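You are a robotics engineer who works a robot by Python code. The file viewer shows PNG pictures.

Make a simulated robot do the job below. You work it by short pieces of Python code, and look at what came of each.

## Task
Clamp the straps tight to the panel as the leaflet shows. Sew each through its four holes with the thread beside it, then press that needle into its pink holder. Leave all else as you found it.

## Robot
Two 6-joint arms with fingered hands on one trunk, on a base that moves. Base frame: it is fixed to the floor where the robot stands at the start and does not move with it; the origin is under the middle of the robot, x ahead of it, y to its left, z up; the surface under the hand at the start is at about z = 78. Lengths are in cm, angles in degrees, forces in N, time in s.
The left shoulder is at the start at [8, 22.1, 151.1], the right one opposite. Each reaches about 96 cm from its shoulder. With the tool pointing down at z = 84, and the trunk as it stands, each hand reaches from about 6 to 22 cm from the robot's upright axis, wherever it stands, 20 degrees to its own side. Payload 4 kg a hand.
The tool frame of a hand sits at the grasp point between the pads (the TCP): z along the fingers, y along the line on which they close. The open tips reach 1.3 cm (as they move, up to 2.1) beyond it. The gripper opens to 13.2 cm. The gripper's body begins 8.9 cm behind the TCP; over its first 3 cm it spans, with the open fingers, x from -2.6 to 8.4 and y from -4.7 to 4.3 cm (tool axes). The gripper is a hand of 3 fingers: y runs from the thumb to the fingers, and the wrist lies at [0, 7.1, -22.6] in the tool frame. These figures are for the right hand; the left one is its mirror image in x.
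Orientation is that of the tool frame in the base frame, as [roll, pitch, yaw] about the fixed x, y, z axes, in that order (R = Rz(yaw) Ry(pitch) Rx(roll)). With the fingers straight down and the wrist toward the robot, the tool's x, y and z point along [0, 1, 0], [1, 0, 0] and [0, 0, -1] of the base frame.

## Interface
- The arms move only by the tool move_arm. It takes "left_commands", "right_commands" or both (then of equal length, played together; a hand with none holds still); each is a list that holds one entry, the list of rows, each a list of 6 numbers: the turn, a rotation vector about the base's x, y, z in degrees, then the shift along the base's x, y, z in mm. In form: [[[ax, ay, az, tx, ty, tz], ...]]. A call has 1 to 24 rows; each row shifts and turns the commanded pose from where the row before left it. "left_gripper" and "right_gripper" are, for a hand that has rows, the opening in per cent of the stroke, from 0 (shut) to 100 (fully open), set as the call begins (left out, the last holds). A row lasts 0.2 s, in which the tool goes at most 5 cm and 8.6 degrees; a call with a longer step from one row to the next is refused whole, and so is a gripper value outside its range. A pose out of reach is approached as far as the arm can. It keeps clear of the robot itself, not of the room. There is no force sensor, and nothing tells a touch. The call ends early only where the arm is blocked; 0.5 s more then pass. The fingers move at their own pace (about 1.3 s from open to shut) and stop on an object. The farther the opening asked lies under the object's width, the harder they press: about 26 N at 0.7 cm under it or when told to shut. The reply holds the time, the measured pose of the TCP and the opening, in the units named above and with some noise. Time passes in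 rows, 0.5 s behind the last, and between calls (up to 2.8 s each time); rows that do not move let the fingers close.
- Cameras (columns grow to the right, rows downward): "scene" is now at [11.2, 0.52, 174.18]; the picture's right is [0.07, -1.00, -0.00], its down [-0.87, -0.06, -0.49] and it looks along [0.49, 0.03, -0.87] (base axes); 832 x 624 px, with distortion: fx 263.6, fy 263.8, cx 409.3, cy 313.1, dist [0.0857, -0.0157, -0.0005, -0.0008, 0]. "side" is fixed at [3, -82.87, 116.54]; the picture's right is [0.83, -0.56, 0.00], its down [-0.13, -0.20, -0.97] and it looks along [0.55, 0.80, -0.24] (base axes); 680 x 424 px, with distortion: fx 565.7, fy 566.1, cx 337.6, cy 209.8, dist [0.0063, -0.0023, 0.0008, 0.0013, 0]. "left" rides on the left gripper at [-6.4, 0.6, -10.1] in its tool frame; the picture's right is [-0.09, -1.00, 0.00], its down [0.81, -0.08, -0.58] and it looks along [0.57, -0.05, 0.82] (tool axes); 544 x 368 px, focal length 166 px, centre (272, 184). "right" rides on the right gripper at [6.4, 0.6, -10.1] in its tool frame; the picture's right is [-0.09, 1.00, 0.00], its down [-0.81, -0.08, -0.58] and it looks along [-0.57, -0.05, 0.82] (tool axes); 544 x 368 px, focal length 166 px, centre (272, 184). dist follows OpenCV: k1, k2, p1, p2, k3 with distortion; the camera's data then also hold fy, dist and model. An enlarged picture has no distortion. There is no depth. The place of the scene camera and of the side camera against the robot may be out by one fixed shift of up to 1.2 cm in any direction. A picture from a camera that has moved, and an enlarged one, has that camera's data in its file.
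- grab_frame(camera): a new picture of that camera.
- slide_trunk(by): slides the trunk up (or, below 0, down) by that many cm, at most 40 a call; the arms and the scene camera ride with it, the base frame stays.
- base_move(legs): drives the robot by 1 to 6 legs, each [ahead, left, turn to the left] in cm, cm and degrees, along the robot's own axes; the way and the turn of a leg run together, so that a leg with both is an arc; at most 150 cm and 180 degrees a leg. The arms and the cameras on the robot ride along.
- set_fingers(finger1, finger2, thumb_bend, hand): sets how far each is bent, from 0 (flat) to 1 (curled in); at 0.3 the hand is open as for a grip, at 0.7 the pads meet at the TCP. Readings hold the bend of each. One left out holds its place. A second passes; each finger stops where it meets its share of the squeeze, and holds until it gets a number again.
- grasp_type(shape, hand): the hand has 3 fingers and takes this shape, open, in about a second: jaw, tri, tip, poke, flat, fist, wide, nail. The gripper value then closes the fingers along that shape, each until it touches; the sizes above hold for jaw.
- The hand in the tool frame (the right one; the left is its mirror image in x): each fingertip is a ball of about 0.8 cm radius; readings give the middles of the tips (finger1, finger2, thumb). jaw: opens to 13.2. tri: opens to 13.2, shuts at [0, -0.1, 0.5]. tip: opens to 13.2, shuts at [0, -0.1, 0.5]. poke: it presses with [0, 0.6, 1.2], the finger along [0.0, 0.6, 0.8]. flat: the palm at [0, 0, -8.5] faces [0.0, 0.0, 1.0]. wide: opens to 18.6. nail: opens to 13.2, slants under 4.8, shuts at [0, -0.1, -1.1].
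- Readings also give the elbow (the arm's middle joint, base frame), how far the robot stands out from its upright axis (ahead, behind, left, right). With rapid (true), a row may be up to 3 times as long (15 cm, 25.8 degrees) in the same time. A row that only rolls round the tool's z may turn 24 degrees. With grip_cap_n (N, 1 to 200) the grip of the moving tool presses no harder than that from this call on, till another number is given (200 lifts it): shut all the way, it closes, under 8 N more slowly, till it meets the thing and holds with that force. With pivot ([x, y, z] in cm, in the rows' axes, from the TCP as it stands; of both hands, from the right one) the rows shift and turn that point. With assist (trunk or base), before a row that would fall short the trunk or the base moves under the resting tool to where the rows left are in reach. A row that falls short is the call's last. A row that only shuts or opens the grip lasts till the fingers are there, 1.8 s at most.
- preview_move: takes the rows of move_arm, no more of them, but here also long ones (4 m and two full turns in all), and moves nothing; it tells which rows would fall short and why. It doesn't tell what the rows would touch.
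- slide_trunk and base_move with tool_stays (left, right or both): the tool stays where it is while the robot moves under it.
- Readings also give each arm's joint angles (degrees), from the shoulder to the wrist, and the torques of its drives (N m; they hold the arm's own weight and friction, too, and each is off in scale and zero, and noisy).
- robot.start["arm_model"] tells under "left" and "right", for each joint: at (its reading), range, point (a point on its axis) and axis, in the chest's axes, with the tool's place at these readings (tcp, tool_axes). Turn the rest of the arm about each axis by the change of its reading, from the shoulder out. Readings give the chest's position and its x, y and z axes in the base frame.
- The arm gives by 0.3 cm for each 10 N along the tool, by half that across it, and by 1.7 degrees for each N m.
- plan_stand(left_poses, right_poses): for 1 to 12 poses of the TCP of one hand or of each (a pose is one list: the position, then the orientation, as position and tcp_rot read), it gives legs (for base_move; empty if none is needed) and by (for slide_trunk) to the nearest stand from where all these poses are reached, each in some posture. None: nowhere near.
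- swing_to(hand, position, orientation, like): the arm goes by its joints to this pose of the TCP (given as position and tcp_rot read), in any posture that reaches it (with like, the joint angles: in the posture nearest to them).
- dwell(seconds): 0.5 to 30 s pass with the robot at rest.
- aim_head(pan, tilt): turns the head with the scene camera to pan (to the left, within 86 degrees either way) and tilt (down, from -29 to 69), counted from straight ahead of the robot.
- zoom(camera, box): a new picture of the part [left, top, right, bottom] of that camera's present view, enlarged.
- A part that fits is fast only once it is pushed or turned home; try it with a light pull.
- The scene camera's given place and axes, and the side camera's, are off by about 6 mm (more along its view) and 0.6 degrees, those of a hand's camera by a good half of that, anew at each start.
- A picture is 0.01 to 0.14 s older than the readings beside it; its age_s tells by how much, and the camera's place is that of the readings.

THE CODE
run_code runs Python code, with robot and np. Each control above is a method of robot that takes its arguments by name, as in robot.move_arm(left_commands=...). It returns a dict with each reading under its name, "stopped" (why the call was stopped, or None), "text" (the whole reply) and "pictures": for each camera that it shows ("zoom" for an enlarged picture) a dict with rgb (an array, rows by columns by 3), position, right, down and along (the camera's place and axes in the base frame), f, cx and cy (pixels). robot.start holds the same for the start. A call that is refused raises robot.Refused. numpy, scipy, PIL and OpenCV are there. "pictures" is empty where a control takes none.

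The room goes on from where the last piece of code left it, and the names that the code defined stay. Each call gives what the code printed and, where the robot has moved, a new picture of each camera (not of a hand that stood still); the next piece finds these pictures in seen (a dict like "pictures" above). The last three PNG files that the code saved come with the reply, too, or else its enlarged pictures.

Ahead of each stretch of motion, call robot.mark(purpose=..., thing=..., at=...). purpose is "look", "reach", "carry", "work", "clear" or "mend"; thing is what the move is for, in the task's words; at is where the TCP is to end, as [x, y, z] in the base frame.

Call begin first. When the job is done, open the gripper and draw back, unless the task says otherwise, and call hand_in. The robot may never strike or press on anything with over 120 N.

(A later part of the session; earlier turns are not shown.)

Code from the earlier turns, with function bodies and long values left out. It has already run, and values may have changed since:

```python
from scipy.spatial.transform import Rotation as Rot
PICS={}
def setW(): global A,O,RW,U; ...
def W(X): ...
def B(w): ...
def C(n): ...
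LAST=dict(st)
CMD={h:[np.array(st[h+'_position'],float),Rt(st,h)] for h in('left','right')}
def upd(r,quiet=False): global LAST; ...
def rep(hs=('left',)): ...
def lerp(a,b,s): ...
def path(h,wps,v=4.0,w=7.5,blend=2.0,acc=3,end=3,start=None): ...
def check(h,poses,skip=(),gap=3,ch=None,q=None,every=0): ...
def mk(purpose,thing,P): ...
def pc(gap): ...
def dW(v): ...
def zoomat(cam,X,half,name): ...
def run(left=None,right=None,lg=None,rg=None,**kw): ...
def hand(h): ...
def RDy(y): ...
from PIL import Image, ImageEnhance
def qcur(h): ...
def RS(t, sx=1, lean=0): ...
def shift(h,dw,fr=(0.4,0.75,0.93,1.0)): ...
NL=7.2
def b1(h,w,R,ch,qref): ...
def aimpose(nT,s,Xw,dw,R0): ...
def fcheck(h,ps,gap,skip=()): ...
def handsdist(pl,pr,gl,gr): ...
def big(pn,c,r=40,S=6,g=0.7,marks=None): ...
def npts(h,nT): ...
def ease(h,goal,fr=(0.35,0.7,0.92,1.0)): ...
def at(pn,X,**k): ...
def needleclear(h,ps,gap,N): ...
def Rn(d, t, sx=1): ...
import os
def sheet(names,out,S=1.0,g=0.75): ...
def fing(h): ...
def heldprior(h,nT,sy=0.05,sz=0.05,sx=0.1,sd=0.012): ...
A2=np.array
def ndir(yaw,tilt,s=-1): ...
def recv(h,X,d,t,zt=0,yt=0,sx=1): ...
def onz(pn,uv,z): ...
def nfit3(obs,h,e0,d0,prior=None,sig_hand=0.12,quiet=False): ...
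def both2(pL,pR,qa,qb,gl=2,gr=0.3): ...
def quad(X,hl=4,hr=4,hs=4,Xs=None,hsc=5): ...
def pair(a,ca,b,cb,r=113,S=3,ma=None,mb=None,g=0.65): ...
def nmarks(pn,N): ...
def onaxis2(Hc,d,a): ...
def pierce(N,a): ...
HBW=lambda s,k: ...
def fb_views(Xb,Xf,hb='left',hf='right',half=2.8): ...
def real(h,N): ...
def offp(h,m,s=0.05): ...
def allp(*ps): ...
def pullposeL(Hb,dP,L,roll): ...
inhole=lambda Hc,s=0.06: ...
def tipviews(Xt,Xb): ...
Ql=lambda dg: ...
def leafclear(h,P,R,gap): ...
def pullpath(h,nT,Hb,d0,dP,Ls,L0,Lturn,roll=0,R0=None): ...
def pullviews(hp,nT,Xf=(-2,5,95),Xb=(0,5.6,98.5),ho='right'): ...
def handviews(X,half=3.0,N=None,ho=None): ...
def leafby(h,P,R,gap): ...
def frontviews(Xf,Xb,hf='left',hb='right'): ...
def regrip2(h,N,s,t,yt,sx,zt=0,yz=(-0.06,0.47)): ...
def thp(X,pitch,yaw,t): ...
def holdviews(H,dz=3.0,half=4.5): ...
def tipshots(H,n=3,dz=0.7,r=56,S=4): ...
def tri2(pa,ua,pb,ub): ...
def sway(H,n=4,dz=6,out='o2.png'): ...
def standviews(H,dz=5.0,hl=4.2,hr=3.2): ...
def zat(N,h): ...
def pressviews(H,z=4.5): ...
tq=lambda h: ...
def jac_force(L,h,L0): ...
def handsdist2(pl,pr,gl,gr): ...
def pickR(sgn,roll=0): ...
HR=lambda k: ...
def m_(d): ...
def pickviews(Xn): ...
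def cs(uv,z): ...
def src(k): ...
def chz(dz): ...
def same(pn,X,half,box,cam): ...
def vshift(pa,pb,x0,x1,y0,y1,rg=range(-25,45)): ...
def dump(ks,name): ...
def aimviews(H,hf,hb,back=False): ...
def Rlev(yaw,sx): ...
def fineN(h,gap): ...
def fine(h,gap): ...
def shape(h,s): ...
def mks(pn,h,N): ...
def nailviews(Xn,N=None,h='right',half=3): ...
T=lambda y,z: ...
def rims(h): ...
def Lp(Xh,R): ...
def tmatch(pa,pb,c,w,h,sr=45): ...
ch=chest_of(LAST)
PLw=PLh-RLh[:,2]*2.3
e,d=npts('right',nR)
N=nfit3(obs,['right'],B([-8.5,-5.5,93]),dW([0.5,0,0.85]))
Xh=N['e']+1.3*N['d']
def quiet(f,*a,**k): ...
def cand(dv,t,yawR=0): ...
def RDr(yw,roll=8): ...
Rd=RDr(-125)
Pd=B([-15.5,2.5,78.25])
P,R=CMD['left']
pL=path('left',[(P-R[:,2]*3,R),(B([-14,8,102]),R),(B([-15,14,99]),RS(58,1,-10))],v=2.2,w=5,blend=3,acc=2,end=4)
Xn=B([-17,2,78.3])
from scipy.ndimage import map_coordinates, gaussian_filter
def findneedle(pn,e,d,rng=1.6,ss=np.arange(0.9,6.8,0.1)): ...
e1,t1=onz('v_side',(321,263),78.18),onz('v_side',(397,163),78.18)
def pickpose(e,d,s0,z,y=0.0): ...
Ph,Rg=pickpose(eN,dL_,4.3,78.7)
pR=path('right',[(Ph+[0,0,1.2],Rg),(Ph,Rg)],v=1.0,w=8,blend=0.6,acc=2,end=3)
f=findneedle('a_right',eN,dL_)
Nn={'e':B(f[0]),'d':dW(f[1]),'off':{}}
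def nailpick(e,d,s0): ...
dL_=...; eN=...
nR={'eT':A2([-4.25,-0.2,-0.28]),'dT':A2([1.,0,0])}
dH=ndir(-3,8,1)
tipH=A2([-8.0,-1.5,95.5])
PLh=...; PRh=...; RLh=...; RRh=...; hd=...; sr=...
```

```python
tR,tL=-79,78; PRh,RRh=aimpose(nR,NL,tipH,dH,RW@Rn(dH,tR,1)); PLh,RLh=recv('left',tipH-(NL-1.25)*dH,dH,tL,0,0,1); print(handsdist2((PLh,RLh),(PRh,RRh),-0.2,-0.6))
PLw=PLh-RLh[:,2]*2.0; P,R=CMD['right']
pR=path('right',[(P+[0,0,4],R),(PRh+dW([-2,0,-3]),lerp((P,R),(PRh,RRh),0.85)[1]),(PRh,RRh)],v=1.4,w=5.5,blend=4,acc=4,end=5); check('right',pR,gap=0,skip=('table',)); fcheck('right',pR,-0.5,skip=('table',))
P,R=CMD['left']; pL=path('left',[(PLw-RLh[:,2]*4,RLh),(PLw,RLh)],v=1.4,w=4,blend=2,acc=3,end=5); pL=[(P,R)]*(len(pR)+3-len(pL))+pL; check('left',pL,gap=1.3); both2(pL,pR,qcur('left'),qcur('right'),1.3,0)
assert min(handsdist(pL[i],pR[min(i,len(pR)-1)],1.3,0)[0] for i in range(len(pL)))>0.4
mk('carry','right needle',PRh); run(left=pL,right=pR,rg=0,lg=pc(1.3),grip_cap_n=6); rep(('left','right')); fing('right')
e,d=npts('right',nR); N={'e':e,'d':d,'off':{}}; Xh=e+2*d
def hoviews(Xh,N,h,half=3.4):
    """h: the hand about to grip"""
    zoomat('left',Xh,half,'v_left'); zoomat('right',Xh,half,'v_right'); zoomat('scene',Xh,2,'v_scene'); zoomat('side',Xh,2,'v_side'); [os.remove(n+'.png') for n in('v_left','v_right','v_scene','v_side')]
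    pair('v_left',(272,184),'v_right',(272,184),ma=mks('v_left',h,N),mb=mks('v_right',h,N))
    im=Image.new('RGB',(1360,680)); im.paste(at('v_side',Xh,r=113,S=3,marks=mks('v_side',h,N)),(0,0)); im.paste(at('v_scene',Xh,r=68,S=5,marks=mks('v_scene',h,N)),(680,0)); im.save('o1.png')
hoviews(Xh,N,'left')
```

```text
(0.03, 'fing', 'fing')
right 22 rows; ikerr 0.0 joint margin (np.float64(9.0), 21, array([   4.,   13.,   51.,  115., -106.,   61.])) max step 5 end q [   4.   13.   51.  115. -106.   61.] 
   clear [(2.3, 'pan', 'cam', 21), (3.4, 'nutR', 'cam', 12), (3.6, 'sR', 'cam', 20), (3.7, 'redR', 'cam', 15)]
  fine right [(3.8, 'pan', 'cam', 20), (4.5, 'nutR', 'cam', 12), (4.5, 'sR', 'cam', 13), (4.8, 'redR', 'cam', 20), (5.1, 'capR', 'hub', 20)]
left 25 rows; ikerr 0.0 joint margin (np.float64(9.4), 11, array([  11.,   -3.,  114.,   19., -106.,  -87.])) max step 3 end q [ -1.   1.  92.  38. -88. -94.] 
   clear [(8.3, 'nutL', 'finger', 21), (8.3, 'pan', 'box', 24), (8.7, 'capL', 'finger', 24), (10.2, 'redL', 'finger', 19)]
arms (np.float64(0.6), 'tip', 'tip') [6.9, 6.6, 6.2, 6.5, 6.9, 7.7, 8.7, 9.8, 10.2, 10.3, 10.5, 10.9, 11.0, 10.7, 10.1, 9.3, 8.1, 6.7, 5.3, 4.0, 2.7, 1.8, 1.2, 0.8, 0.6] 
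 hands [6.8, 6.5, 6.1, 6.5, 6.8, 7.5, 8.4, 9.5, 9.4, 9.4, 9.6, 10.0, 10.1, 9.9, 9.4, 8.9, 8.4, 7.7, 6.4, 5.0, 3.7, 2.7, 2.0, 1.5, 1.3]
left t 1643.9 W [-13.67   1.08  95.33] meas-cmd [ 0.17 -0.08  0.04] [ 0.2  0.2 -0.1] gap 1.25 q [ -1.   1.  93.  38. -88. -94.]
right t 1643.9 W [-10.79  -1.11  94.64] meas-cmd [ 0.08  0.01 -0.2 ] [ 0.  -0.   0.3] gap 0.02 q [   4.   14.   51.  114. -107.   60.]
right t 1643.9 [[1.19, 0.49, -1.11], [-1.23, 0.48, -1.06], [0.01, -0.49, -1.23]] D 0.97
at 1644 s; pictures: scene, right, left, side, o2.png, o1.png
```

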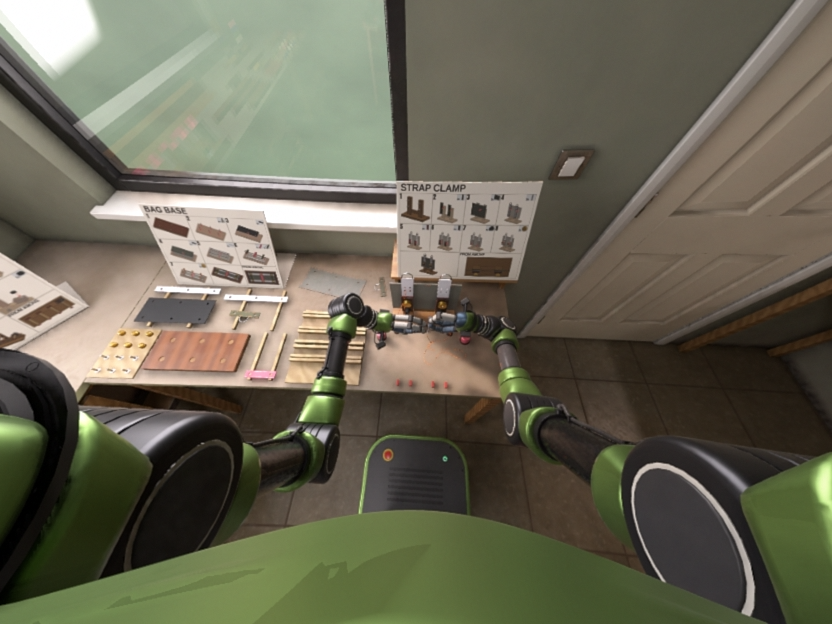

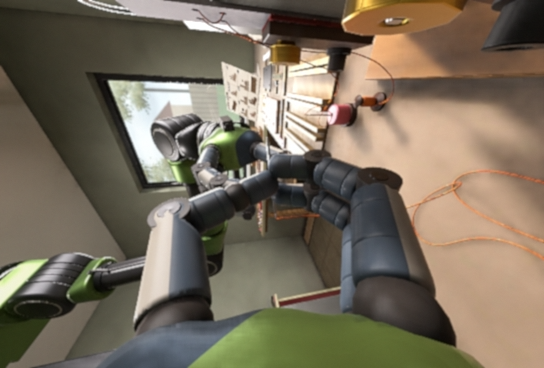

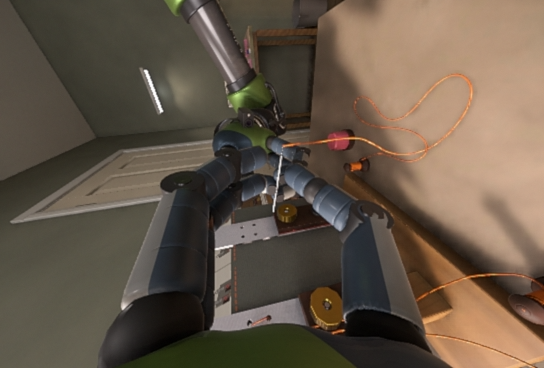

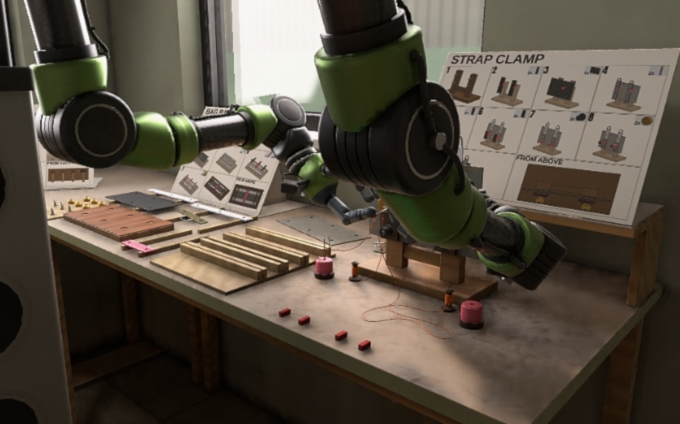

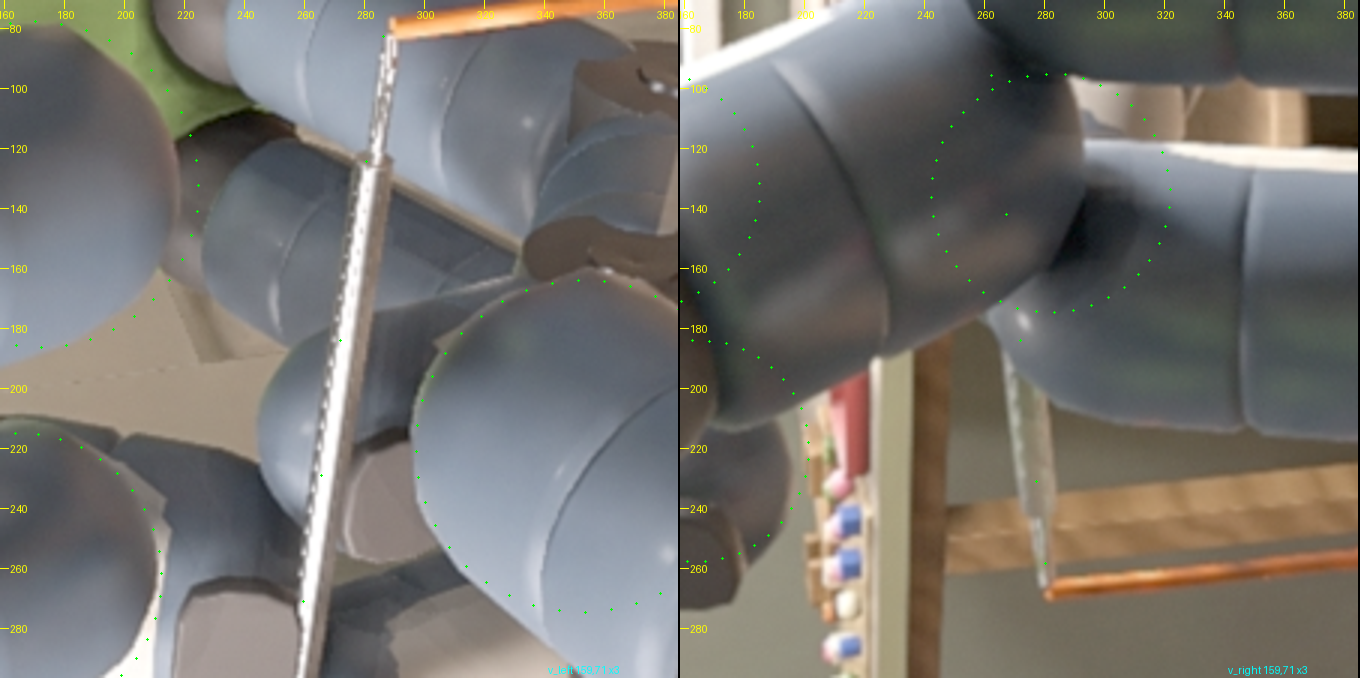

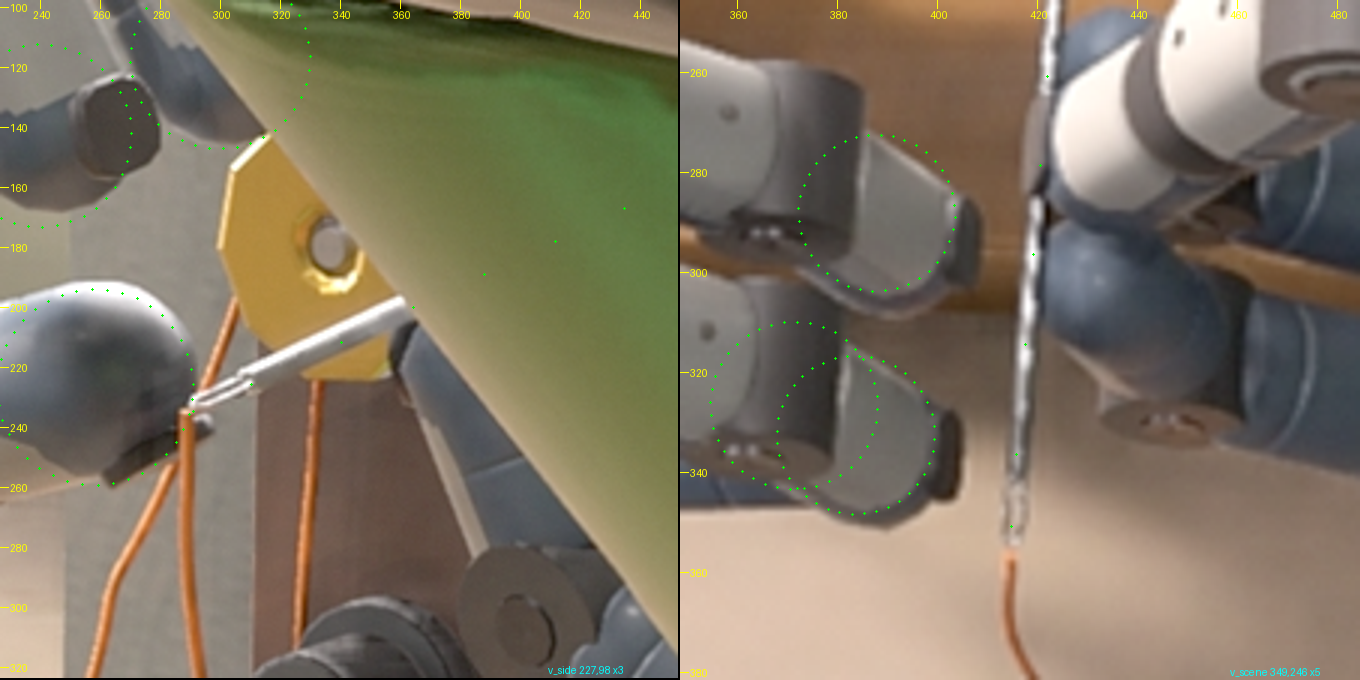

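View /workdir/runs/start0/p3a.txt

```text
     1	#505
     2	def rims(h):
     3	    g=LAST[h+'_finger_gap']; m=1 if h=='right' else -1
     4	    return ('rim',h,(1.2*m,g/2+0.8,0.51),0.8),('rim',h,(-1.2*m,g/2+0.8,0.51),0.8),('rim',h,(0,-g/2-0.9,0.40),0.89)
     5	fc,fb,th=rims('left')
     6	N=nfit3(obs,['right','left'],N['e'],N['d'],heldprior('right',N['T']['right']))
     7	#506
     8	run(left=[tuple(CMD['left'])],lg=0,grip_cap_n=5); upd(robot.dwell(seconds=0.5)); fing('left'); fing('right')
     9	quad(N['e']+4.6*N['d'],3.6,3.6,14,B([-6,4,90]))
    10	#507
    11	nL=dict(N['T']['left'])
    12	def regrip(h,N,s,t,yt,sx,yz=(-0.06,0.46)):
    13	    """commanded pose: thumb at needle point s, hand tilted t about the needle, turned yt about its z"""
    14	    dc=CMD[h][0]-(hand(h)[0]+N['off'][h]); dR=CMD[h][1]@hand(h)[1].T; dw=RW.T@N['d']; dd=dw*np.sign(dw[0])
    15	    R=RW@Rn(dd,t,sx)@Rot.from_euler('z',yt,degrees=True).as_matrix(); return N['e']+s*N['d']-R@[0,*yz]+dc,R
    16	Pg,Rg=regrip('right',N,1.3,-38,-7,-1); print(W(Pg),best('right',W(Pg),Rg,ch),handsdist(tuple(CMD['left']),(Pg,Rg),-0.1,1.5))
    17	pR=[tuple(CMD['right'])]*2+ease('right',(Pg,Rg),(0.25,0.55,0.8,0.95,1.0)); print(needleclear('right',pR,1.6,N))
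    18	mk('reach','left needle',Pg); run(right=pR,rg=pc(1.6)); rep(('right',)); fing('left')
    19	quad(N['e']+2*N['d'],3.0,3.0,14,B([-6,4,90]))
    20	#508
    21	
    22	#509
    23	LAST['right_finger_gap']=1.6; fc,fb,th=rims('right')
    24	def gp(h,s0,sig=0.06,sy=0.08):
    25	    P,R=hand(h); k=5 if h=='left' else 8
    26	    def pr(e,d,x):
    27	        m=R.T@(e+s0*d-P-x[k:k+3]); return [m[0]/0.1,(m[1]+0.03)/sy,(m[2]-0.47)/sig]
    28	    return pr
    29	N=nfit3(obs,['left','right'],N['e'],N['d'],gp('left',5.87))
    30	#510
    31	def regrip(h,N,s,t,yt,sx,yz=(-0.06,0.46)):
    32	    dc=CMD[h][0]-(hand(h)[0]+N['off'][h]); dR=CMD[h][1]@hand(h)[1].T; dw=RW.T@N['d']; dd=dw*np.sign(dw[0])
    33	    R=RW@Rn(dd,t,sx)@Rot.from_euler('z',yt,degrees=True).as_matrix(); return N['e']+s*N['d']-R@[0,*yz]+dc,dR@R
    34	Pg,Rg=regrip('right',N,1.3,-38,-7,-1)
    35	run(right=ease('right',(Pg,Rg),(0.6,1.0))); rep(('right',))
    36	quad(N['e']+2*N['d'],3.0,3.0,14,B([-6,4,90]))
    37	#511
    38	LAST['right_finger_gap']=1.6; fc,fb,th=rims('right')
    39	N=nfit3(obs,['left','right'],N['e'],N['d'],gp('left',5.87)); T=N['T']['right']; zz=(T['eT']+1.3*T['dT'])[2]
    40	if abs(zz-0.46)<0.05:
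    41	    run(right=[tuple(CMD['right'])],rg=0,grip_cap_n=5); upd(robot.dwell(seconds=0.5)); fing('right'); fing('left'); nR=dict(T)
    42	    quad(N['e']+3*N['d'],3.6,3.6,14,B([-6,4,90]))
    43	#512
    44	P,R=CMD['left']; PLb,RLb=recv('left',Hc3+2.6*d3,d3,52,0,6,-1)
    45	mk('clear','left needle',PLb)
    46	run(left=[(P,R)]*2+ease('left',(P-R[:,2]*2.5,R),(0.3,0.7,1.0)),lg=pc(1.6)); fing('right')
    47	quad(N['e']+4.6*N['d'],3.6,3.6,4,B([-2,5,99])); 
    48	#513
    49	N=nfit3(obs,['right'],N['e'],N['d'],gp('right',1.26,0.04,0.06)); nR=dict(N['T']['right'])
    50	ytR=np.degrees(np.arctan2(nR['dT'][1],-nR['dT'][0])); print('yt',ytR)
    51	for yaw,tilt in((-3,5),(-4,7),(-5,8),(-6,8)):
    52	    d=ndir(yaw,tilt,1); print(yaw,tilt,[(t,standoff('right',Hc3,d,t,-1,-1,1,yt=ytR)[0],ringclear2('right',*recv('right',Hc3-2.35*d,d,t,0,ytR,-1),0)[1]) for t in(-38,-42,-46)],'L',[(yt,standoff('left',Hc3,d,50,-1,1,1,yt=yt)[0]) for yt in(3,5,7)])
    53	#514
    54	dE=ndir(-2,4,1); d3=ndir(-4.5,7.5,1)
    55	def onaxis2(Hc,d,a): return Hc+d*(a-Hc[0])/d[0]
    56	P1,R1=steer('right',N,NL,onaxis2(Hc3,dE,-1.65),dE)
    57	Q=Rot.from_rotvec(dW(dE)*np.radians(4)).as_matrix(); Xa=B(onaxis2(Hc3,dE,-1.65)); P1,R1=Xa+Q@(P1-Xa),Q@R1
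    58	print(W(P1),(RW.T@R1)[:,2],best('right',W(P1),R1,ch))
    59	pR=path('right',[(P1,R1)],v=0.6,w=2,acc=2,end=3)
    60	PLb,RLb=recv('left',Hc3+2.9*d3,d3,52,0,4,-1); PLb=PLb-RLb[:,2]*2.2
    61	P0,R0=CMD['left']; Rm=lerp((P0,R0),(PLb,RLb),0.5)[1]
    62	pL=path('left',[(B([-4.5,13.2,103.5]),lerp((P0,R0),(PLb,RLb),0.25)[1]),(B([2.6,13.2,103.5]),lerp((P0,R0),(PLb,RLb),0.75)[1]),(PLb,RLb)],v=2.8,blend=3)
    63	check('left',pL,gap=1.6); fcheck('left',pL,1.6); check('right',pR,gap=0); print(W(PLb),len(pL),len(pR)); both(pL,pR,gl=1.6,gr=0)
    64	#515
    65	mk('work','left needle',P1)
    66	run(left=pL,right=pR); rep(('left','right')); fing('right')
    67	for n in('v_left','v_side','v_scene','v_right'): os.remove(n+'.png')
    68	e,d=npts('right',nR)
    69	im=Image.new('RGB',(1360,680)); im.paste(big('v_right',(272,184),r=113,S=3),(0,0)); im.paste(at('v_scene',B([-2,5,99]),r=56,S=6),(680,0)); im.save('o2.png')
    70	#516
    71	big('v_side',(352,203),r=30,S=10).save('o1.png')
    72	#517
    73	N=nfit3(obs,['right'],e,d,heldprior('right',nR))
    74	def pierce(N,a): e_,d_=W(N['e']),RW.T@N['d']; return (e_+d_*(a-e_[0])/d_[0]).round(2)
    75	print(pierce(N,-1.0),pierce(N,-0.2),'want',onaxis2(Hc3,dE,-1.0),onaxis2(Hc3,dE,-0.2))
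    76	#518
    77	g=steer('right',N,NL,onaxis2(Hc3,dE,-0.85),dE)
    78	run(right=ease('right',g,(0.4,0.8,1.0))); rep(('right',))
    79	im=Image.new('RGB',(1360,680)); im.paste(big('v_right',(272,184),r=113,S=3),(0,0)); im.paste(big('v_side',(352,203),r=30,S=10),(680,0)); im.save('o2.png')
    80	#519
    81	N=nfit3(obs,['right'],N['e'],N['d'],heldprior('right',nR)); print(pierce(N,-1.0),pierce(N,-0.2))
    82	if np.abs(pierce(N,-0.6)-Hc3).max()<0.09:
    83	    g=steer('right',N,NL,onaxis2(Hc3,dE,0.45),dE)
    84	    run(right=ease('right',g,(0.15,0.35,0.55,0.75,0.92,1.0))); rep(('right',)); fing('right')
    85	    zoomat('right',B([-2.5,5.3,99]),3,'v_right'); zoomat('left',B([0.3,5.3,99]),2.2,'v_left')
    86	    pair('v_left',(272,184),'v_right',(272,184))
    87	#520
    88	e,d=npts('right',nR); quad(e+2.5*d,3.6,3.6,4,B([-4,5,99]))
    89	im=Image.new('RGB',(1360,680)); im.paste(big('v_right',(272,140),r=113,S=3,marks=[np.array([e+s*d for s in(0,0.78,2,3,4,5)])]),(0,0)); im.save('o2.png')
    90	#521
    91	nd=np.array([e+s*d for s in(0,0.78,2,3,4,5)])
    92	im=Image.new('RGB',(1360,680)); im.paste(at('v_side',e+0.8*d,r=56,S=6,marks=[nd]),(0,0)); im.paste(at('v_left',e+1*d,r=113,S=3,marks=[nd]+tipmarks('v_left','right')),(680,0)); im.save('o2.png')
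    93	#522
    94	HBW=lambda s,k:A2([-0.2,*HB[(s,k)]])
    95	N=nfit3(obs,['right'],e,d,heldprior('right',nR,sx=1.0,sy=0.08,sz=0.06,sd=0.03)); print(pierce(N,-1.0),pierce(N,-0.2))
    96	#523
    97	nR=dict(N['T']['right']); dM=ndir(-3.5,6,1)
    98	s0=(Hc3[0]-W(N['e'])[0])/(N['d']@A); dp=s0-1.34-2.62; print(s0,dp)
    99	pR=through('right',N,Hc3,dM,dp,[0.04,0.12,0.22,0.33,0.45,0.57,0.69,0.8,0.9,0.97,1.0])
   100	Pn,Rn_=recv('left',Hc3+2.6*d3,d3,52,0,4,-1); Pn=Pn+dW([-0.05,0.12,0.09])
   101	pL=[tuple(CMD['left'])]*4+path('left',[(Pn,Rn_)],v=0.6,acc=2,end=3)
   102	print(nearest('right',*pR[-1],0,-1),nearest('left',Pn,Rn_,1.6,1),ringclear2('right',*pR[-1],0),ringclear2('left',Pn,Rn_,1.6),len(pL))
   103	mk('work','left needle',pR[-1][0]); run(left=pL,right=pR); rep(('left','right')); fing('right')
   104	def fb_views(Xb,Xf,hb='left',hf='right',half=2.8):
   105	    zoomat(hf,B(Xf),half,'v_'+hf); zoomat(hb,B(Xb),half,'v_'+hb)
   106	fb_views([1.3,5,99.4],[-2,5.1,99.1])
   107	#524
   108	print(inspect.getsource(holeobs)); print(inspect.getsource(blobs))
   109	e,d=npts('right',nR)
   110	N=nfit3(obs,['right','left'],e,d,heldprior('right',nR,sx=0.3,sy=0.06,sz=0.05,sd=0.015)); print(pierce(N,-1.0),pierce(N,-0.2))
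   111	def real(h,N): P,R=hand(h); return P+N['off'][h],R
   112	print(nearest('right',*real('right',N),-0.4,-1),nearest('left',*real('left',N),1.6,1),nearest('left',*real('left',N),0,1))
   113	#525
   114	pR=through('right',N,Hc3,d3,0.30,[0.3,0.6,0.85,1.0])
   115	tipN=Hc3+d3*((2.55+0.6)/0.992+0.30)
   116	Nn={'e':B(tipN-NL*d3),'d':dW(d3),'off':N['off']}
   117	Pg,Rg=regrip('left',Nn,NL-1.27,52,5,-1); dc=CMD['left'][0]-real('left',N)[0]; dcR=CMD['right'][0]-real('right',N)[0]
   118	print(nearest('left',Pg-dc,Rg,0,1),nearest('right',pR[-1][0]-dcR,pR[-1][1],-0.4,-1),ringclear2('left',Pg-dc,Rg,1.6),W(Pg))
   119	run(left=ease('left',(Pg,Rg)),right=pR); rep(('left','right')); fing('right')
   120	fb_views([1.3,5,99.4],[-2,5.1,99.1])
   121	#526
   122	e,d=npts('right',nR)
   123	def offp(h,m,s=0.05):
   124	    k=5 if h=='left' else 8
   125	    return lambda e,d,x:list((RW.T@x[k:k+3]-m)/s)
   126	def allp(*ps): return lambda e,d,x:[v for p in ps for v in p(e,d,x)]
   127	N=nfit3(obs,['right','left'],e,d,allp(heldprior('right',nR,sx=0.15,sy=0.06,sz=0.05,sd=0.015),offp('left',[0,-0.04,-0.01]))); print(pierce(N,-1.0),pierce(N,-0.2))
   128	print(nearest('right',*real('right',N),-0.4,-1),nearest('left',*real('left',N),1.6,1),nearest('left',*real('left',N),0,1))
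   129	#527
   130	run(left=[tuple(CMD['left'])],lg=0,grip_cap_n=5); upd(robot.dwell(seconds=0.5)); fing('left'); fing('right'); nL=dict(N['T']['left'])
   131	fb_views([1.3,5,99.4],[-2,5.1,99.1])
   132	Hb=A2([-0.2,4.95,99.25]); ch=chest_of(LAST); print(inspect.getsource(_clear0))
   133	def pullposeL(Hb,dP,L,roll):
   134	    R=align(CMD['left'][1]@nL['dT'],dW(dP))@CMD['left'][1]; R=Rot.from_rotvec(dW(dP)*np.radians(roll)).as_matrix()@R
   135	    return aimpose(nL,0,Hb+dP*L,dP,R)
   136	for yaw,tilt in((55,25),(65,25),(75,25),(65,40)):
   137	    dP=ndir(yaw,tilt,1)
   138	    for roll in(0,30,60,90):
   139	        P,R=pullposeL(Hb,dP,34,roll); print(yaw,tilt,roll,W(P).round(1),(RW.T@R)[:,2].round(2),b1('left',W(P),R,ch,qcur('left')),fclear('left',P,R,0,n=1))
```

View /workdir/runs/start0/p3b.txt

```text
     1	#528
     2	print(LAST['left_bend'],LAST['left_joint torques'],LAST['right_joint torques'],LOG[-3]['left_joint torques'],LOG[-3]['right_joint torques']); rep(('left','right')); print(LOG[-2]['t'],LOG[-2]['left_fingertips'])
     3	mk('mend','left needle',CMD['left'][0])
     4	run(left=[tuple(CMD['left'])],lg=pc(1.6)); fing('left'); fing('right'); rep(('left','right'))
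     5	fb_views([1.3,5,99.4],[-2,5.1,99.1])
     6	#529
     7	e,d=npts('right',nR); keepL,keepR=PICS['v_left'],PICS['v_right']; PICS['k_left']=keepL; PICS['k_right']=keepR
     8	nd=np.array([e+s*d for s in(0,0.78,2,3,4,5)])
     9	im=Image.new('RGB',(1360,680)); im.paste(at('v_side',e+1.3*d,r=56,S=6,marks=[nd]),(0,0)); im.paste(at('v_right',e+1.5*d,r=170,S=2,marks=[nd]),(680,0)); im.save('o2.png')
    10	#530
    11	inhole=lambda Hc,s=0.06:(lambda e,d,x:list(((W(e)+(RW.T@d)*(Hc[0]-W(e)[0])/(d@A))-Hc)[1:]/s))
    12	N=nfit3(obs,['right','left'],e,d,allp(heldprior('right',nR,sx=0.1,sy=0.12,sz=0.1,sd=0.08),offp('left',[0,-0.04,-0.01]),offp('right',[-0.08,0.12,0.1]),inhole(Hc3,0.08))); print(pierce(N,-1.0),pierce(N,-0.2))
    13	big('k_left',(275,120),r=34,S=10).save('o1.png'); 
    14	#531
    15	Xt=N['e']+6.3*N['d']
    16	im=Image.new('RGB',(1360,680)); im.paste(at('v_right',Xt,r=113,S=3,g=0.5,marks=nmarks('v_right',N)+tipmarks('v_right','left',N)),(0,0)); im.paste(at('v_scene',Xt,r=56,S=6,marks=nmarks('v_scene',N)),(680,0)); im.save('o2.png')
    17	#532
    18	P,R=real('left',N)
    19	for g in(1.6,3,4,4.5,5): print(g,ringclear2('left',P,R,g),nearest('left',P,R,g,1),fclear('left',P,R,g,skip=('sL','gL','pan'),n=1),proj(C('v_right'),P+R@[0,-g/2-0.9,0.4]-N['off']['right']))
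    20	print(proj(C('v_right'),N['e']+NL*N['d']-N['off']['right']))
    21	#533
    22	run(left=[tuple(CMD['left'])],lg=pc(3.3)); rep(('left',)); fing('left')
    23	im=Image.new('RGB',(1360,680)); im.paste(big('v_left',(272,184),r=113,S=3),(0,0)); im.paste(big('v_right',(275,235),r=56,S=6,g=0.5,marks=nmarks('v_right',N)+tipmarks('v_right','left',N)),(680,0)); im.save('o2.png')
    24	#534
    25	big('v_right',(270,285),r=80,S=5,g=0.5,marks=tipmarks('v_right','left',N)).save('o2.png')
    26	#535
    27	fc,fb,th=rims('left')
    28	N=nfit3(obs,['right','left'],N['e'],N['d'],allp(heldprior('right',nR,sx=0.15,sy=0.15,sz=0.12,sd=0.1),offp('left',[0,-0.04,-0.01],0.1),offp('right',[-0.08,0.12,0.1],0.1),inhole(Hc3,0.1))); print(pierce(N,-1.0),pierce(N,-0.2))
    29	#536
    30	nR=dict(N['T']['right']); d3=ndir(-4,7.5,1)
    31	pR=through('right',N,Hc3,d3,0.06,[0.3,0.6,0.85,1.0])
    32	tipN=Hc3+d3*((2.93+0.6)/0.993+0.06); Nn={'e':B(tipN-NL*d3),'d':dW(d3),'off':N['off']}
    33	dc=CMD['left'][0]-real('left',N)[0]; dcR=CMD['right'][0]-real('right',N)[0]
    34	for yt in(3,4,5):
    35	    Pg,Rg=regrip('left',Nn,NL-1.27,52,yt,-1,yz=(-0.06,0.48)); print(yt,nearest('left',Pg-dc,Rg,0,1),ringclear2('left',Pg-dc,Rg,3.3)[0],W(Pg))
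    36	print(nearest('right',pR[-1][0]-dcR,pR[-1][1],-0.6,-1),nearest('right',*real('right',N),-0.6,-1),ringclear2('right',pR[-1][0]-dcR,pR[-1][1],0))
    37	#537
    38	pR=through('right',N,Hc3,d3,0.03,[0.3,0.6,0.85,1.0]); Pg,Rg=regrip('left',Nn,NL-1.3,52,4,-1,yz=(-0.06,0.48))
    39	run(left=ease('left',(Pg,Rg)),right=pR); rep(('left','right')); fing('right')
    40	e,d=npts('right',nR); Xt=e+6.3*d
    41	def tipviews(Xt,Xb):
    42	    zoomat('right',Xt,2,'v_right'); zoomat('left',B(Xb),2.8,'v_left')
    43	    im=Image.new('RGB',(1360,680)); im.paste(big('v_left',(272,184),r=113,S=3),(0,0)); im.paste(big('v_right',(265,250),r=68,S=5,g=0.5),(680,0)); im.save('o2.png')
    44	tipviews(Xt,[1.3,5,99.4])
    45	#538
    46	fc,fb,th=rims('left')
    47	N=nfit3(obs,['right','left'],e,d,allp(heldprior('right',nR,sx=0.1,sy=0.07,sz=0.07,sd=0.03),offp('left',[0.03,-0.05,0],0.07),offp('right',[-0.05,0.05,0.07],0.1),inhole(Hc3,0.07))); print(pierce(N,-1.0),pierce(N,-0.2))
    48	print(nearest('left',*real('left',N),0,1))
    49	#539
    50	P,R=CMD['left']; h0=hand('left')[0]
    51	run(left=[(P+R@[0,-0.06,0.06],R)],lg=pc(1.6)); mv=R.T@(hand('left')[0]-h0); print(mv.round(2))
    52	if 0.42<0.54-mv[2]<0.53:
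    53	    run(left=[tuple(CMD['left'])],lg=0,grip_cap_n=5); fing('left'); fing('right'); rep(('left','right'))
    54	    fb_views([1.3,5,99.4],[-2,5.1,99.1])
    55	#540
    56	P,R=CMD['left']; Pr,Rr=real('left',N); N['off']={'left':N['off']['left'],'right':N['off']['right']}
    57	nL={'eT':Rr.T@(N['e']-Pr),'dT':Rr.T@N['d']}
    58	dX=ndir(-2.5,5,1); fr=np.r_[0.02,0.06,0.12,np.linspace(0.19,0.93,11),0.98,1.0]
    59	pull1=through('left',N,Hc3,dX,4.9,fr)
    60	P,R=CMD['right']; Pu=P-R[:,2]*7+dW([-1.5,0,0])
    61	pR=[(P,R)]*2+path('right',[(P-R[:,2]*2+dW([-0.5,0,0]),R),(Pu,R)],v=1.5,acc=2,end=3)
    62	pL=[tuple(CMD['left'])]*4+pull1
    63	check('left',pL,gap=0); fcheck('left',pL[6:],0); check('right',pR,gap=2.5); print([ringclear2('right',p,r,2.5) for p,r in pR[1:]]); print(W(pL[-1][0]))
    64	#541
    65	Ql=lambda dg:Rot.from_rotvec(dW([0,-dg,0]),degrees=True).as_matrix()
    66	pR=[(P,R)]*2+path('right',[(P-R[:,2]*2+dW([-0.5,0,0]),Ql(2)@R),(Pu,Ql(10)@R)],v=1.5,acc=2,end=3); check('right',pR,gap=2.5)
    67	mk('work','left thread',pL[-1][0]); run(left=pL,right=pR,rg=pc(2.5)); fing('left'); rep(('left','right'))
    68	e,d=npts('left',nL); quad(e+1*d,4,6,13,B([-3,4,91]))
    69	#542
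    70	for n in('v_side','v_right','v_scene'): os.remove(n+'.png')
    71	im=Image.new('RGB',(1360,680)); im.paste(big('v_side',(340,211),r=170,S=2),(0,0)); im.paste(big('v_scene',(416,305),r=85,S=4),(680,0)); im.save('o2.png'); big('v_right',(272,184),r=170,S=2).save('o1.png')
    72	#543
    73	def leafclear(h,P,R,gap):
    74	    X,r,t=fine(h,gap); Pw=W(P+X@R.T); n=(LEAF[0]+(Pw[:,2]-93.4)*np.tan(LEAF[1])-Pw[:,0])*np.cos(LEAF[1]); du=np.maximum(0,Pw[:,1]-10.3); dz=np.maximum(0,93-Pw[:,2])
    75	    d=np.where((du>0)|(dz>0),np.sqrt(n**2+du**2+dz**2),n)-r; i=d.argmin(); return round(float(d[i]),1),t[i]
    76	def pullpath(h,nT,Hb,d0,dP,Ls,L0,Lturn,roll=0,R0=None):
    77	    R0=CMD[h][1] if R0 is None else R0; out=[]; dc=CMD[h][0]-hand(h)[0]
    78	    for L in Ls:
    79	        k=np.clip((L-L0)/(Lturn-L0),0,1); k=np.sin(k*np.pi/2); d=A2(d0)*(1-k)+A2(dP)*k; d/=np.linalg.norm(d)
    80	        R=Rot.from_rotvec(dW(d)*np.radians(roll*np.clip((L-L0)/(20-L0),0,1))).as_matrix()@align(R0@nT['dT'],dW(d))@R0
    81	        out.append((B(Hb+d*L)-R@nT['eT']+dc,R))
    82	    return out
    83	dP=ndir(62,25,1); d0=RW.T@npts('left',nL)[1]; e0=W(npts('left',nL)[0]); print(e0,d0)
    84	Hb=e0-d0*(e0[0]+0.2)/d0[0]; L0=np.linalg.norm(e0-Hb); print(Hb,L0)
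    85	dn=pullpath('left',nL,Hb,d0,dP,np.linspace(L0,26,200),L0,11,roll=10)
    86	pL=retime(dn,1.5,4.0,acc=4,end=4); check('left',pL,gap=0,skip=('leaflet',),every=4); print([leafclear('left',p,r,0)[0] for p,r in pL]); print([round(float(np.linalg.norm(W(p+r@nL['eT'])-Hb)),1) for p,r in pL])
    87	Pw_,Rw_=B([6.5,2,110]),RS(-15,1)
    88	dn=flow('right',tuple(CMD['right']),(Pw_,Rw_),dW([-0.5,0,3]),dW([-1,0,0.5]),[B([-5,-1,111.5]),B([1,0,112])],qref1=[-14,36,74,54,-95,100],qmid=[A2([-14,18,95,25,-95,15.])],blend=4)
    89	pR=retime(dn,3,8); check('right',pR,gap=1.6,every=4); print([min(ringclear2('right',p,r,1.6))[0] for p,r in pR]); both(pL,pR,gl=0,gr=1.6)
    90	#544
    91	dn=pullpath('left',nL,Hb,d0,dP,np.linspace(L0,26,200),L0,11.5,roll=10); pL=retime(dn,1.5,5.5,acc=3,end=4); print(min(leafclear('left',p,r,0) for p,r in pL),len(pL))
    92	dn=flow('right',tuple(CMD['right']),(Pw_,Rw_),dW([-0.5,0,3]),dW([-1,0,0.5]),[B([-5,-1,111]),B([1,0,111.5])],qref1=[-14,36,74,54,-95,100],qmid=[A2([-14,16,93,25,-86,15.])],blend=4)
    93	pR=retime(dn,3,8.3); check('right',pR,gap=1.6); print(min(min(ringclear2('right',p,r,1.6)) for p,r in pR))
    94	mk('work','left thread',pL[-1][0]); run(left=pL,right=pR,rg=pc(1.6)); fing('left'); rep(('left','right'))
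    95	def pullviews(hp,nT,Xf=(-2,5,95),Xb=(0,5.6,98.5),ho='right'):
    96	    e,d=npts(hp,nT); zoomat(hp,e,4.5,'v_'+hp); zoomat(ho,B(Xb),4,'v_'+ho); zoomat('side',B(Xf),6,'v_side'); zoomat('scene',B(Xf),5,'v_scene')
    97	    for n in('v_left','v_right','v_side','v_scene'): os.remove(n+'.png')
    98	    sheet(['v_left','v_right','v_side','v_scene'],'o1.png')
    99	pullviews('left',nL)
   100	#545
   101	dv=dP*7.0; pL=shift('left',dv,fr=np.r_[0.06,0.16,0.28,0.4,0.52,0.63,0.73,0.82,0.9,0.96,1.0]); check('left',pL,gap=0,skip=('leaflet',))
   102	mk('work','left thread',pL[-1][0]); run(left=pL); fing('left'); pullviews('left',nL,Xf=(-1,5.5,98))
   103	#546
   104	pL=shift('left',dP*1.5,fr=[0.2,0.45,0.7,0.9,1.0]); run(left=pL); fing('left'); pullviews('left',nL,Xf=(-1,5.5,94))
   105	#547
   106	Hc4=A2([-0.6,6.85,97.47]); ch=chest_of(LAST); out=[]
   107	for yaw in(-4,0,4):
   108	  for tilt in(0,3,6):
   109	    d=ndir(yaw,tilt,1)
   110	    f=[(standoff('left',Hc4,d,t,1,-1,1,yt=yt)[0],t,yt) for t in(50,60) for yt in(3,5)]
   111	    b=[(standoff('right',Hc4,d,t,1,1,1,yt=yt)[0],t,yt) for t in(-5,-15,-30,-45) for yt in(-3,3)]
   112	    print(yaw,tilt,'L',[(float(x[0]),)+x[1:] for x in f],'R',[(float(x[0]),)+x[1:] for x in sorted(b)[:5]])
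   113	#548
   114	d4=-ndir(4,5,1); tipH=A2([1.7,8.3,103.0])
   115	PLh,RLh=aimpose(nL,NL,tipH,d4,RW@Rn(-d4,58,1)); PRh,RRh=recv('right',tipH-(NL-1.27)*d4,d4,-30,0,-8,1)
   116	print(best('left',W(PLh),RLh,ch),best('right',W(PRh),RRh,ch),handsdist((PLh,RLh),(PRh,RRh),0,1.6),leafclear('right',PRh,RRh,1.6),ringclear2('left',PLh,RLh,1.6))
   117	P,R=recv('right',onaxis2(Hc4,d4,0.45)-(NL-1.27)*d4,d4,-30,0,-4,1); print('start',best('right',W(P),R,ch),leafclear('right',P,R,0),fclear('right',P,R,0,skip=('leaflet',),n=2))
   118	P,R=recv('right',Hc4-2.35*d4,d4,-30,0,-4,1); print('end',best('right',W(P),R,ch),ringclear2('right',P,R,0),fclear('right',P,R,0,skip=('gL','pan','sL'),n=2))
   119	P2,R2=recv('left',Hc4+2.3*d4,d4,60,0,5,1); print('recv',best('left',W(P2),R2,ch),ringclear2('left',P2,R2,1.6),fclear('left',P2,R2,1.6,skip=('gL','pan','sL'),n=3),handsdist((P2,R2),(P,R),1.6,0))
   120	dn=flow('left',tuple(CMD['left']),(PLh,RLh),dW([-1.5,-2,-1]),dW([0,2.5,0.5]),[B([6,22,109])],qref1=[10,30,55,90,-100,-100],blend=6)
   121	pL=retime(dn,3,7.5); check('left',pL,gap=0,skip=('leaflet',),every=3)
   122	for p,r in pL[::2]: print(W(p).round(1),'eye',W(p+r@nL['eT']).round(1),'z',(RW.T@r)[:,2].round(1),leafclear('left',p,r,0)[0],round(np.linalg.norm(W(p+r@nL['eT'])-Hb),1))
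   123	#549
   124	tipH=A2([0.2,9.5,109.0]); d4h=-ndir(4,6,1)
   125	PLh,RLh=aimpose(nL,NL,tipH,d4h,RW@Rn(-d4h,58,1)); PRh,RRh=recv('right',tipH-(NL-1.27)*d4h,d4h,-32,0,-8,1)
   126	print(best('left',W(PLh),RLh,ch),best('right',W(PRh),RRh,ch),handsdist((PLh,RLh),(PRh,RRh),0,1.6),leafclear('right',PRh,RRh,1.6),ringclear2('left',PLh,RLh,1.6),ringclear2('right',PRh,RRh,1.6))
   127	dn=flow('left',tuple(CMD['left']),(PLh,RLh),dW([-1.5,-2,-0.5]),dW([0,2.0,0.3]),[B([3,22,112])],qref1=[2,26,83,18,-101,-87],blend=8)
   128	pL=retime(dn,3,8); check('left',pL,gap=0,skip=('leaflet',))
   129	for p,r in pL[::3]: print(W(p).round(1),'eye',W(p+r@nL['eT']).round(1),round(np.linalg.norm(W(p+r@nL['eT'])-Hb),1))
   130	PRp=PRh-RRh[:,2]*2.5; pR=path('right',[(PRp,RRh)],v=1.2,w=3); pR=[tuple(CMD['right'])]*(len(pL)-len(pR)-4)+pR; check('right',pR,gap=1.6); both2(pL,pR,qcur('left'),qcur('right'),0,1.6)
```

View /workdir/runs/start0/h.txt

```text
     1	def frontviews(Xf,Xb,hf='left',hb='right'):
     2	    zoomat(hf,B(Xf),2.6,'v_'+hf); zoomat(hb,B(Xb),2.8,'v_'+hb); zoomat('side',B(Xf),2,'v_side'); zoomat('scene',B(Xf),2,'v_scene')
     3	    for n in('v_left','v_right','v_side','v_scene'): os.remove(n+'.png')
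     4	    pair('v_left',(272,184),'v_right',(272,184))
     5	    im=Image.new('RGB',(1360,680)); im.paste(at('v_side',B(Xf),r=68,S=5),(0,0)); im.paste(at('v_scene',B(Xf),r=56,S=6),(680,0)); im.save('o1.png')
     6	
     7	def fb_views(Xb,Xf,hb='left',hf='right',half=2.8):
     8	    zoomat(hf,B(Xf),half,'v_'+hf); zoomat(hb,B(Xb),half,'v_'+hb); os.remove('v_right.png'); os.remove('v_left.png'); pair('v_left',(272,184),'v_right',(272,184))
     9	
    10	def tipviews(Xt,Xb):
    11	    zoomat('right',Xt,2,'v_right'); zoomat('left',B(Xb),2.8,'v_left'); os.remove('v_right.png'); os.remove('v_left.png')
    12	    im=Image.new('RGB',(1360,680)); im.paste(big('v_left',(272,184),r=113,S=3),(0,0)); im.paste(big('v_right',(265,250),r=68,S=5,g=0.5),(680,0)); im.save('o2.png')
    13	
    14	HW=lambda s,k:A2([-1.0,*HOLE[(s,k)]])
    15	
    16	HR=lambda k:A2([-0.6,*HOLE[('R',k)]])
    17	
    18	HBW=lambda s,k:A2([-0.2,*HB[(s,k)]])
    19	
    20	def pierce(N,a): e_,d_=W(N['e']),RW.T@N['d']; return (e_+d_*(a-e_[0])/d_[0]).round(2)
    21	
    22	def real(h,N): P,R=hand(h); return P+N['off'][h],R
    23	
    24	def onaxis2(Hc,d,a): return Hc+d*(a-Hc[0])/d[0]
    25	
    26	def mks(pn,h,N):
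    27	    T=tipsW(h); return [ballrim(pn,T[i]+N['off'][h],0.8 if i<2 else 0.89) for i in range(3)]+[np.array([N['e']+s*N['d'] for s in(0,0.78,1.33,2,3,4,5)])]
    28	
    29	def m_(d): return d*A2([1,-1,1])
    30	
    31	def thp(X,pitch,yaw,t):
    32	    dx=A2([np.sin(np.radians(pitch))*np.cos(np.radians(yaw)),np.sin(np.radians(pitch))*np.sin(np.radians(yaw)),np.cos(np.radians(pitch))])
    33	    R=RW@Rn(dx,t,1); return B(X)-R@[0,-0.08,0.4]+dcR,R
    34	
    35	def ringclear2(h,P,R,gap):
    36	    X,r,t=fine(h,gap); Xw=W(P+X@R.T); out=[]
    37	    for uc in(5.85,-5.85):
    38	        an=np.linspace(0,np.pi,15); pts=np.r_[np.c_[np.full(15,-0.9),uc+1.75*np.cos(an),105.15+1.75*np.sin(an)],[[-0.9,uc+du,z] for du in np.linspace(-1.9,1.9,7) for z in(101.5,102.5,103.5,104.3)]]
    39	        D=np.linalg.norm(Xw[:,None]-pts[None],axis=2)-r[:,None]-0.15; i=D.min(1).argmin(); out.append((round(float(D.min()),2),t[i]))
    40	    return out
    41	
    42	def leafclear(h,P,R,gap):
    43	    X,r,t=fine(h,gap); Pw=W(P+X@R.T); n=(LEAF[0]+(Pw[:,2]-93.4)*np.tan(LEAF[1])-Pw[:,0])*np.cos(LEAF[1]); du=np.maximum(0,Pw[:,1]-10.3); dz=np.maximum(0,93-Pw[:,2])
    44	    d=np.where((du>0)|(dz>0),np.sqrt(n**2+du**2+dz**2),n)-r; i=d.argmin(); return round(float(d[i]),1),t[i]
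    45	
    46	def needleclear(h,ps,gap,N):
    47	    X,r,t=fine(h,gap); nd=np.array([N['e']+s*N['d'] for s in np.linspace(0,NL,37)]); out=[]; dc=hand(h)[0]+N['off'][h]-CMD[h][0]
    48	    for P,R in ps:
    49	        D=np.linalg.norm((P+dc+X@R.T)[:,None]-nd[None],axis=2)-r[:,None]-0.13; i,j=np.unravel_index(D.argmin(),D.shape); out.append((round(float(D[i,j]),2),t[i]))
    50	    return out
    51	
    52	def los(X,hq,ch,cam='side'):
    53	    o=C('nR_s')['position'] if cam=='side' else seen_now(cam)['position']; v=B(X)-o; L=np.linalg.norm(v); v/=L; out=[]
    54	    for h,q,g in hq:
    55	        S=spheres(h,q,ch,g); w=S[0]-o; t=np.clip(w@v,0,L-2.5); d=np.linalg.norm(w-t[:,None]*v,axis=1)-S[1]; i=d.argmin(); out.append((h,round(d[i],1),S[2][i]))
    56	    return out
    57	
    58	
```

```python
import time,inspect
fc,fb,th=rims('left')
obs=[('v_left','eye',(289,81),1.5),('v_left','sh',(282.5,123),1.5),('v_left','on',(272,184)),('v_left','on',(262,280)),('v_left',fc,(218,130),1.5),('v_left',fb,(211,260),1.5),('v_left',th,(295.5,212),1.5),
('v_right','eye',(281.5,267),1.5),('v_right','sh',(277.5,243),1.5),('v_right','on',(274,200)),
('v_side','eye',(289,233),1.5),('v_side','sh',(308,224),1.5),('v_side','on',(355,201)),('v_side',th,(262,191.5),1.5),('v_side',th,(287,210),1.5),
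('v_scene','eye',(415,355),1.5),('v_scene','sh',(415.5,341),1.5),('v_scene','on',(423,250))]
e,d=npts('right',nR)
N=nfit3(obs,['right','left'],e,d,heldprior('right',nR,sx=0.15,sy=0.08,sz=0.1,sd=0.04))
Pg,Rg=regrip2('left',N,1.27,78,0,1,yz=(-0.07,0.51)); print(W(Pg),W(CMD['left'][0]),(RW.T@Rg)[:,2],(RW.T@CMD['left'][1])[:,2])
dc=CMD['left'][0]-real('left',N)[0]
print(handsdist2((Pg-dc,Rg),real('right',N),1.25,-0.6),handsdist2((Pg-dc,Rg),real('right',N),-0.2,-0.6))
pL=ease('left',(Pg,Rg),(0.25,0.55,0.8,0.95,1.0)); print(needleclear('left',pL,1.25,N))
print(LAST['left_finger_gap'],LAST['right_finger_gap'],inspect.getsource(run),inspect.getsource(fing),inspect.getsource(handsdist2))
```

```text
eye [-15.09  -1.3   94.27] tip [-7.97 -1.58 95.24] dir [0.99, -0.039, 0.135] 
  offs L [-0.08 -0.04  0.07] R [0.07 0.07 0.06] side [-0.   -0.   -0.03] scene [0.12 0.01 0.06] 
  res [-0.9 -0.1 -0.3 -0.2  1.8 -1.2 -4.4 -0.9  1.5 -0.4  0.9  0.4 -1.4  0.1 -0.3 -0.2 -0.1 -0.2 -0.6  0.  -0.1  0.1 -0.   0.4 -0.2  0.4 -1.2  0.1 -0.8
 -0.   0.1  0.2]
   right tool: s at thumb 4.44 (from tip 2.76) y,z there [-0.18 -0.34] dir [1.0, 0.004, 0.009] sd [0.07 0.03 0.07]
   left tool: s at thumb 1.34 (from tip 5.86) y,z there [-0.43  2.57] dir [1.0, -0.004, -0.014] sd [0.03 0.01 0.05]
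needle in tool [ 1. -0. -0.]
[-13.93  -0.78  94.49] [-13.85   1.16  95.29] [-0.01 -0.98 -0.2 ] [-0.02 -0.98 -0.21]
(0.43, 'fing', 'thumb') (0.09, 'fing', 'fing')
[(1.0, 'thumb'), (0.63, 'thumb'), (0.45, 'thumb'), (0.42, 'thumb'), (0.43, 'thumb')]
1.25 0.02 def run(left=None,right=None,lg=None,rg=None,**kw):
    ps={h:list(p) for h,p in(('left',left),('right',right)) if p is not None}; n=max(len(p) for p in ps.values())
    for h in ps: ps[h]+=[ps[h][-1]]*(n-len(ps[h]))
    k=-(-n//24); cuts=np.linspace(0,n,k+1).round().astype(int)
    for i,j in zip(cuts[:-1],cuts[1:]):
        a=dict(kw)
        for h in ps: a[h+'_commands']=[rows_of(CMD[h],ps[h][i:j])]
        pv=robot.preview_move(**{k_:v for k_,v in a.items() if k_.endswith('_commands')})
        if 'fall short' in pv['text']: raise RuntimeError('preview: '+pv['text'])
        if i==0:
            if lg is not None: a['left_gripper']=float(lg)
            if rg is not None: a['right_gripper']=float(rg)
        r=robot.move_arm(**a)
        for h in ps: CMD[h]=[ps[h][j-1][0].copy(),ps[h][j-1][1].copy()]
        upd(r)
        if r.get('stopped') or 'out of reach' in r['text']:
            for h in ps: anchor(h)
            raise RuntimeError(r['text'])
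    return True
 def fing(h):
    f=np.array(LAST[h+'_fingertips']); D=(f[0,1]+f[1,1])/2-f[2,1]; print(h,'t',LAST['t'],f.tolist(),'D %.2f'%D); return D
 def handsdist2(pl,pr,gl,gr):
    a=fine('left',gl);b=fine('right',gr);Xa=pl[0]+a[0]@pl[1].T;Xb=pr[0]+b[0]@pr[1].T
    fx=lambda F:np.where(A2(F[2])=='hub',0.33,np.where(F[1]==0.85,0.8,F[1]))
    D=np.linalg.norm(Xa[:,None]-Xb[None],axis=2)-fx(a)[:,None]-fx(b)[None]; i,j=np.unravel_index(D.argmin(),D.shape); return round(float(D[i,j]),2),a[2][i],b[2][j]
at 1644 s; pictures: none, as the robot has not moved
```

```python
nR=dict(N['T']['right'])
mk('reach','right needle',Pg); run(left=pL); rep(('left','right')); fing('right')
Xh=N['e']+2*N['d']; hoviews(Xh,N,'left',half=3.0)
```

```text
left t 1645.2 W [-13.74  -0.96  94.67] meas-cmd [ 0.18 -0.18  0.18] [0.3 0.4 0. ] gap 1.25 q [ -4.   0.  92.  38. -85. -92.]
right t 1645.2 W [-10.78  -1.11  94.63] meas-cmd [ 0.09  0.   -0.21] [-0.  -0.1  0.2] gap 0.02 q [   4.   14.   51.  114. -107.   60.]
right t 1645.2 [[1.19, 0.49, -1.11], [-1.23, 0.48, -1.06], [0.01, -0.49, -1.23]] D 0.97
at 1645 s; pictures: scene, left, side, o2.png, o1.png
```

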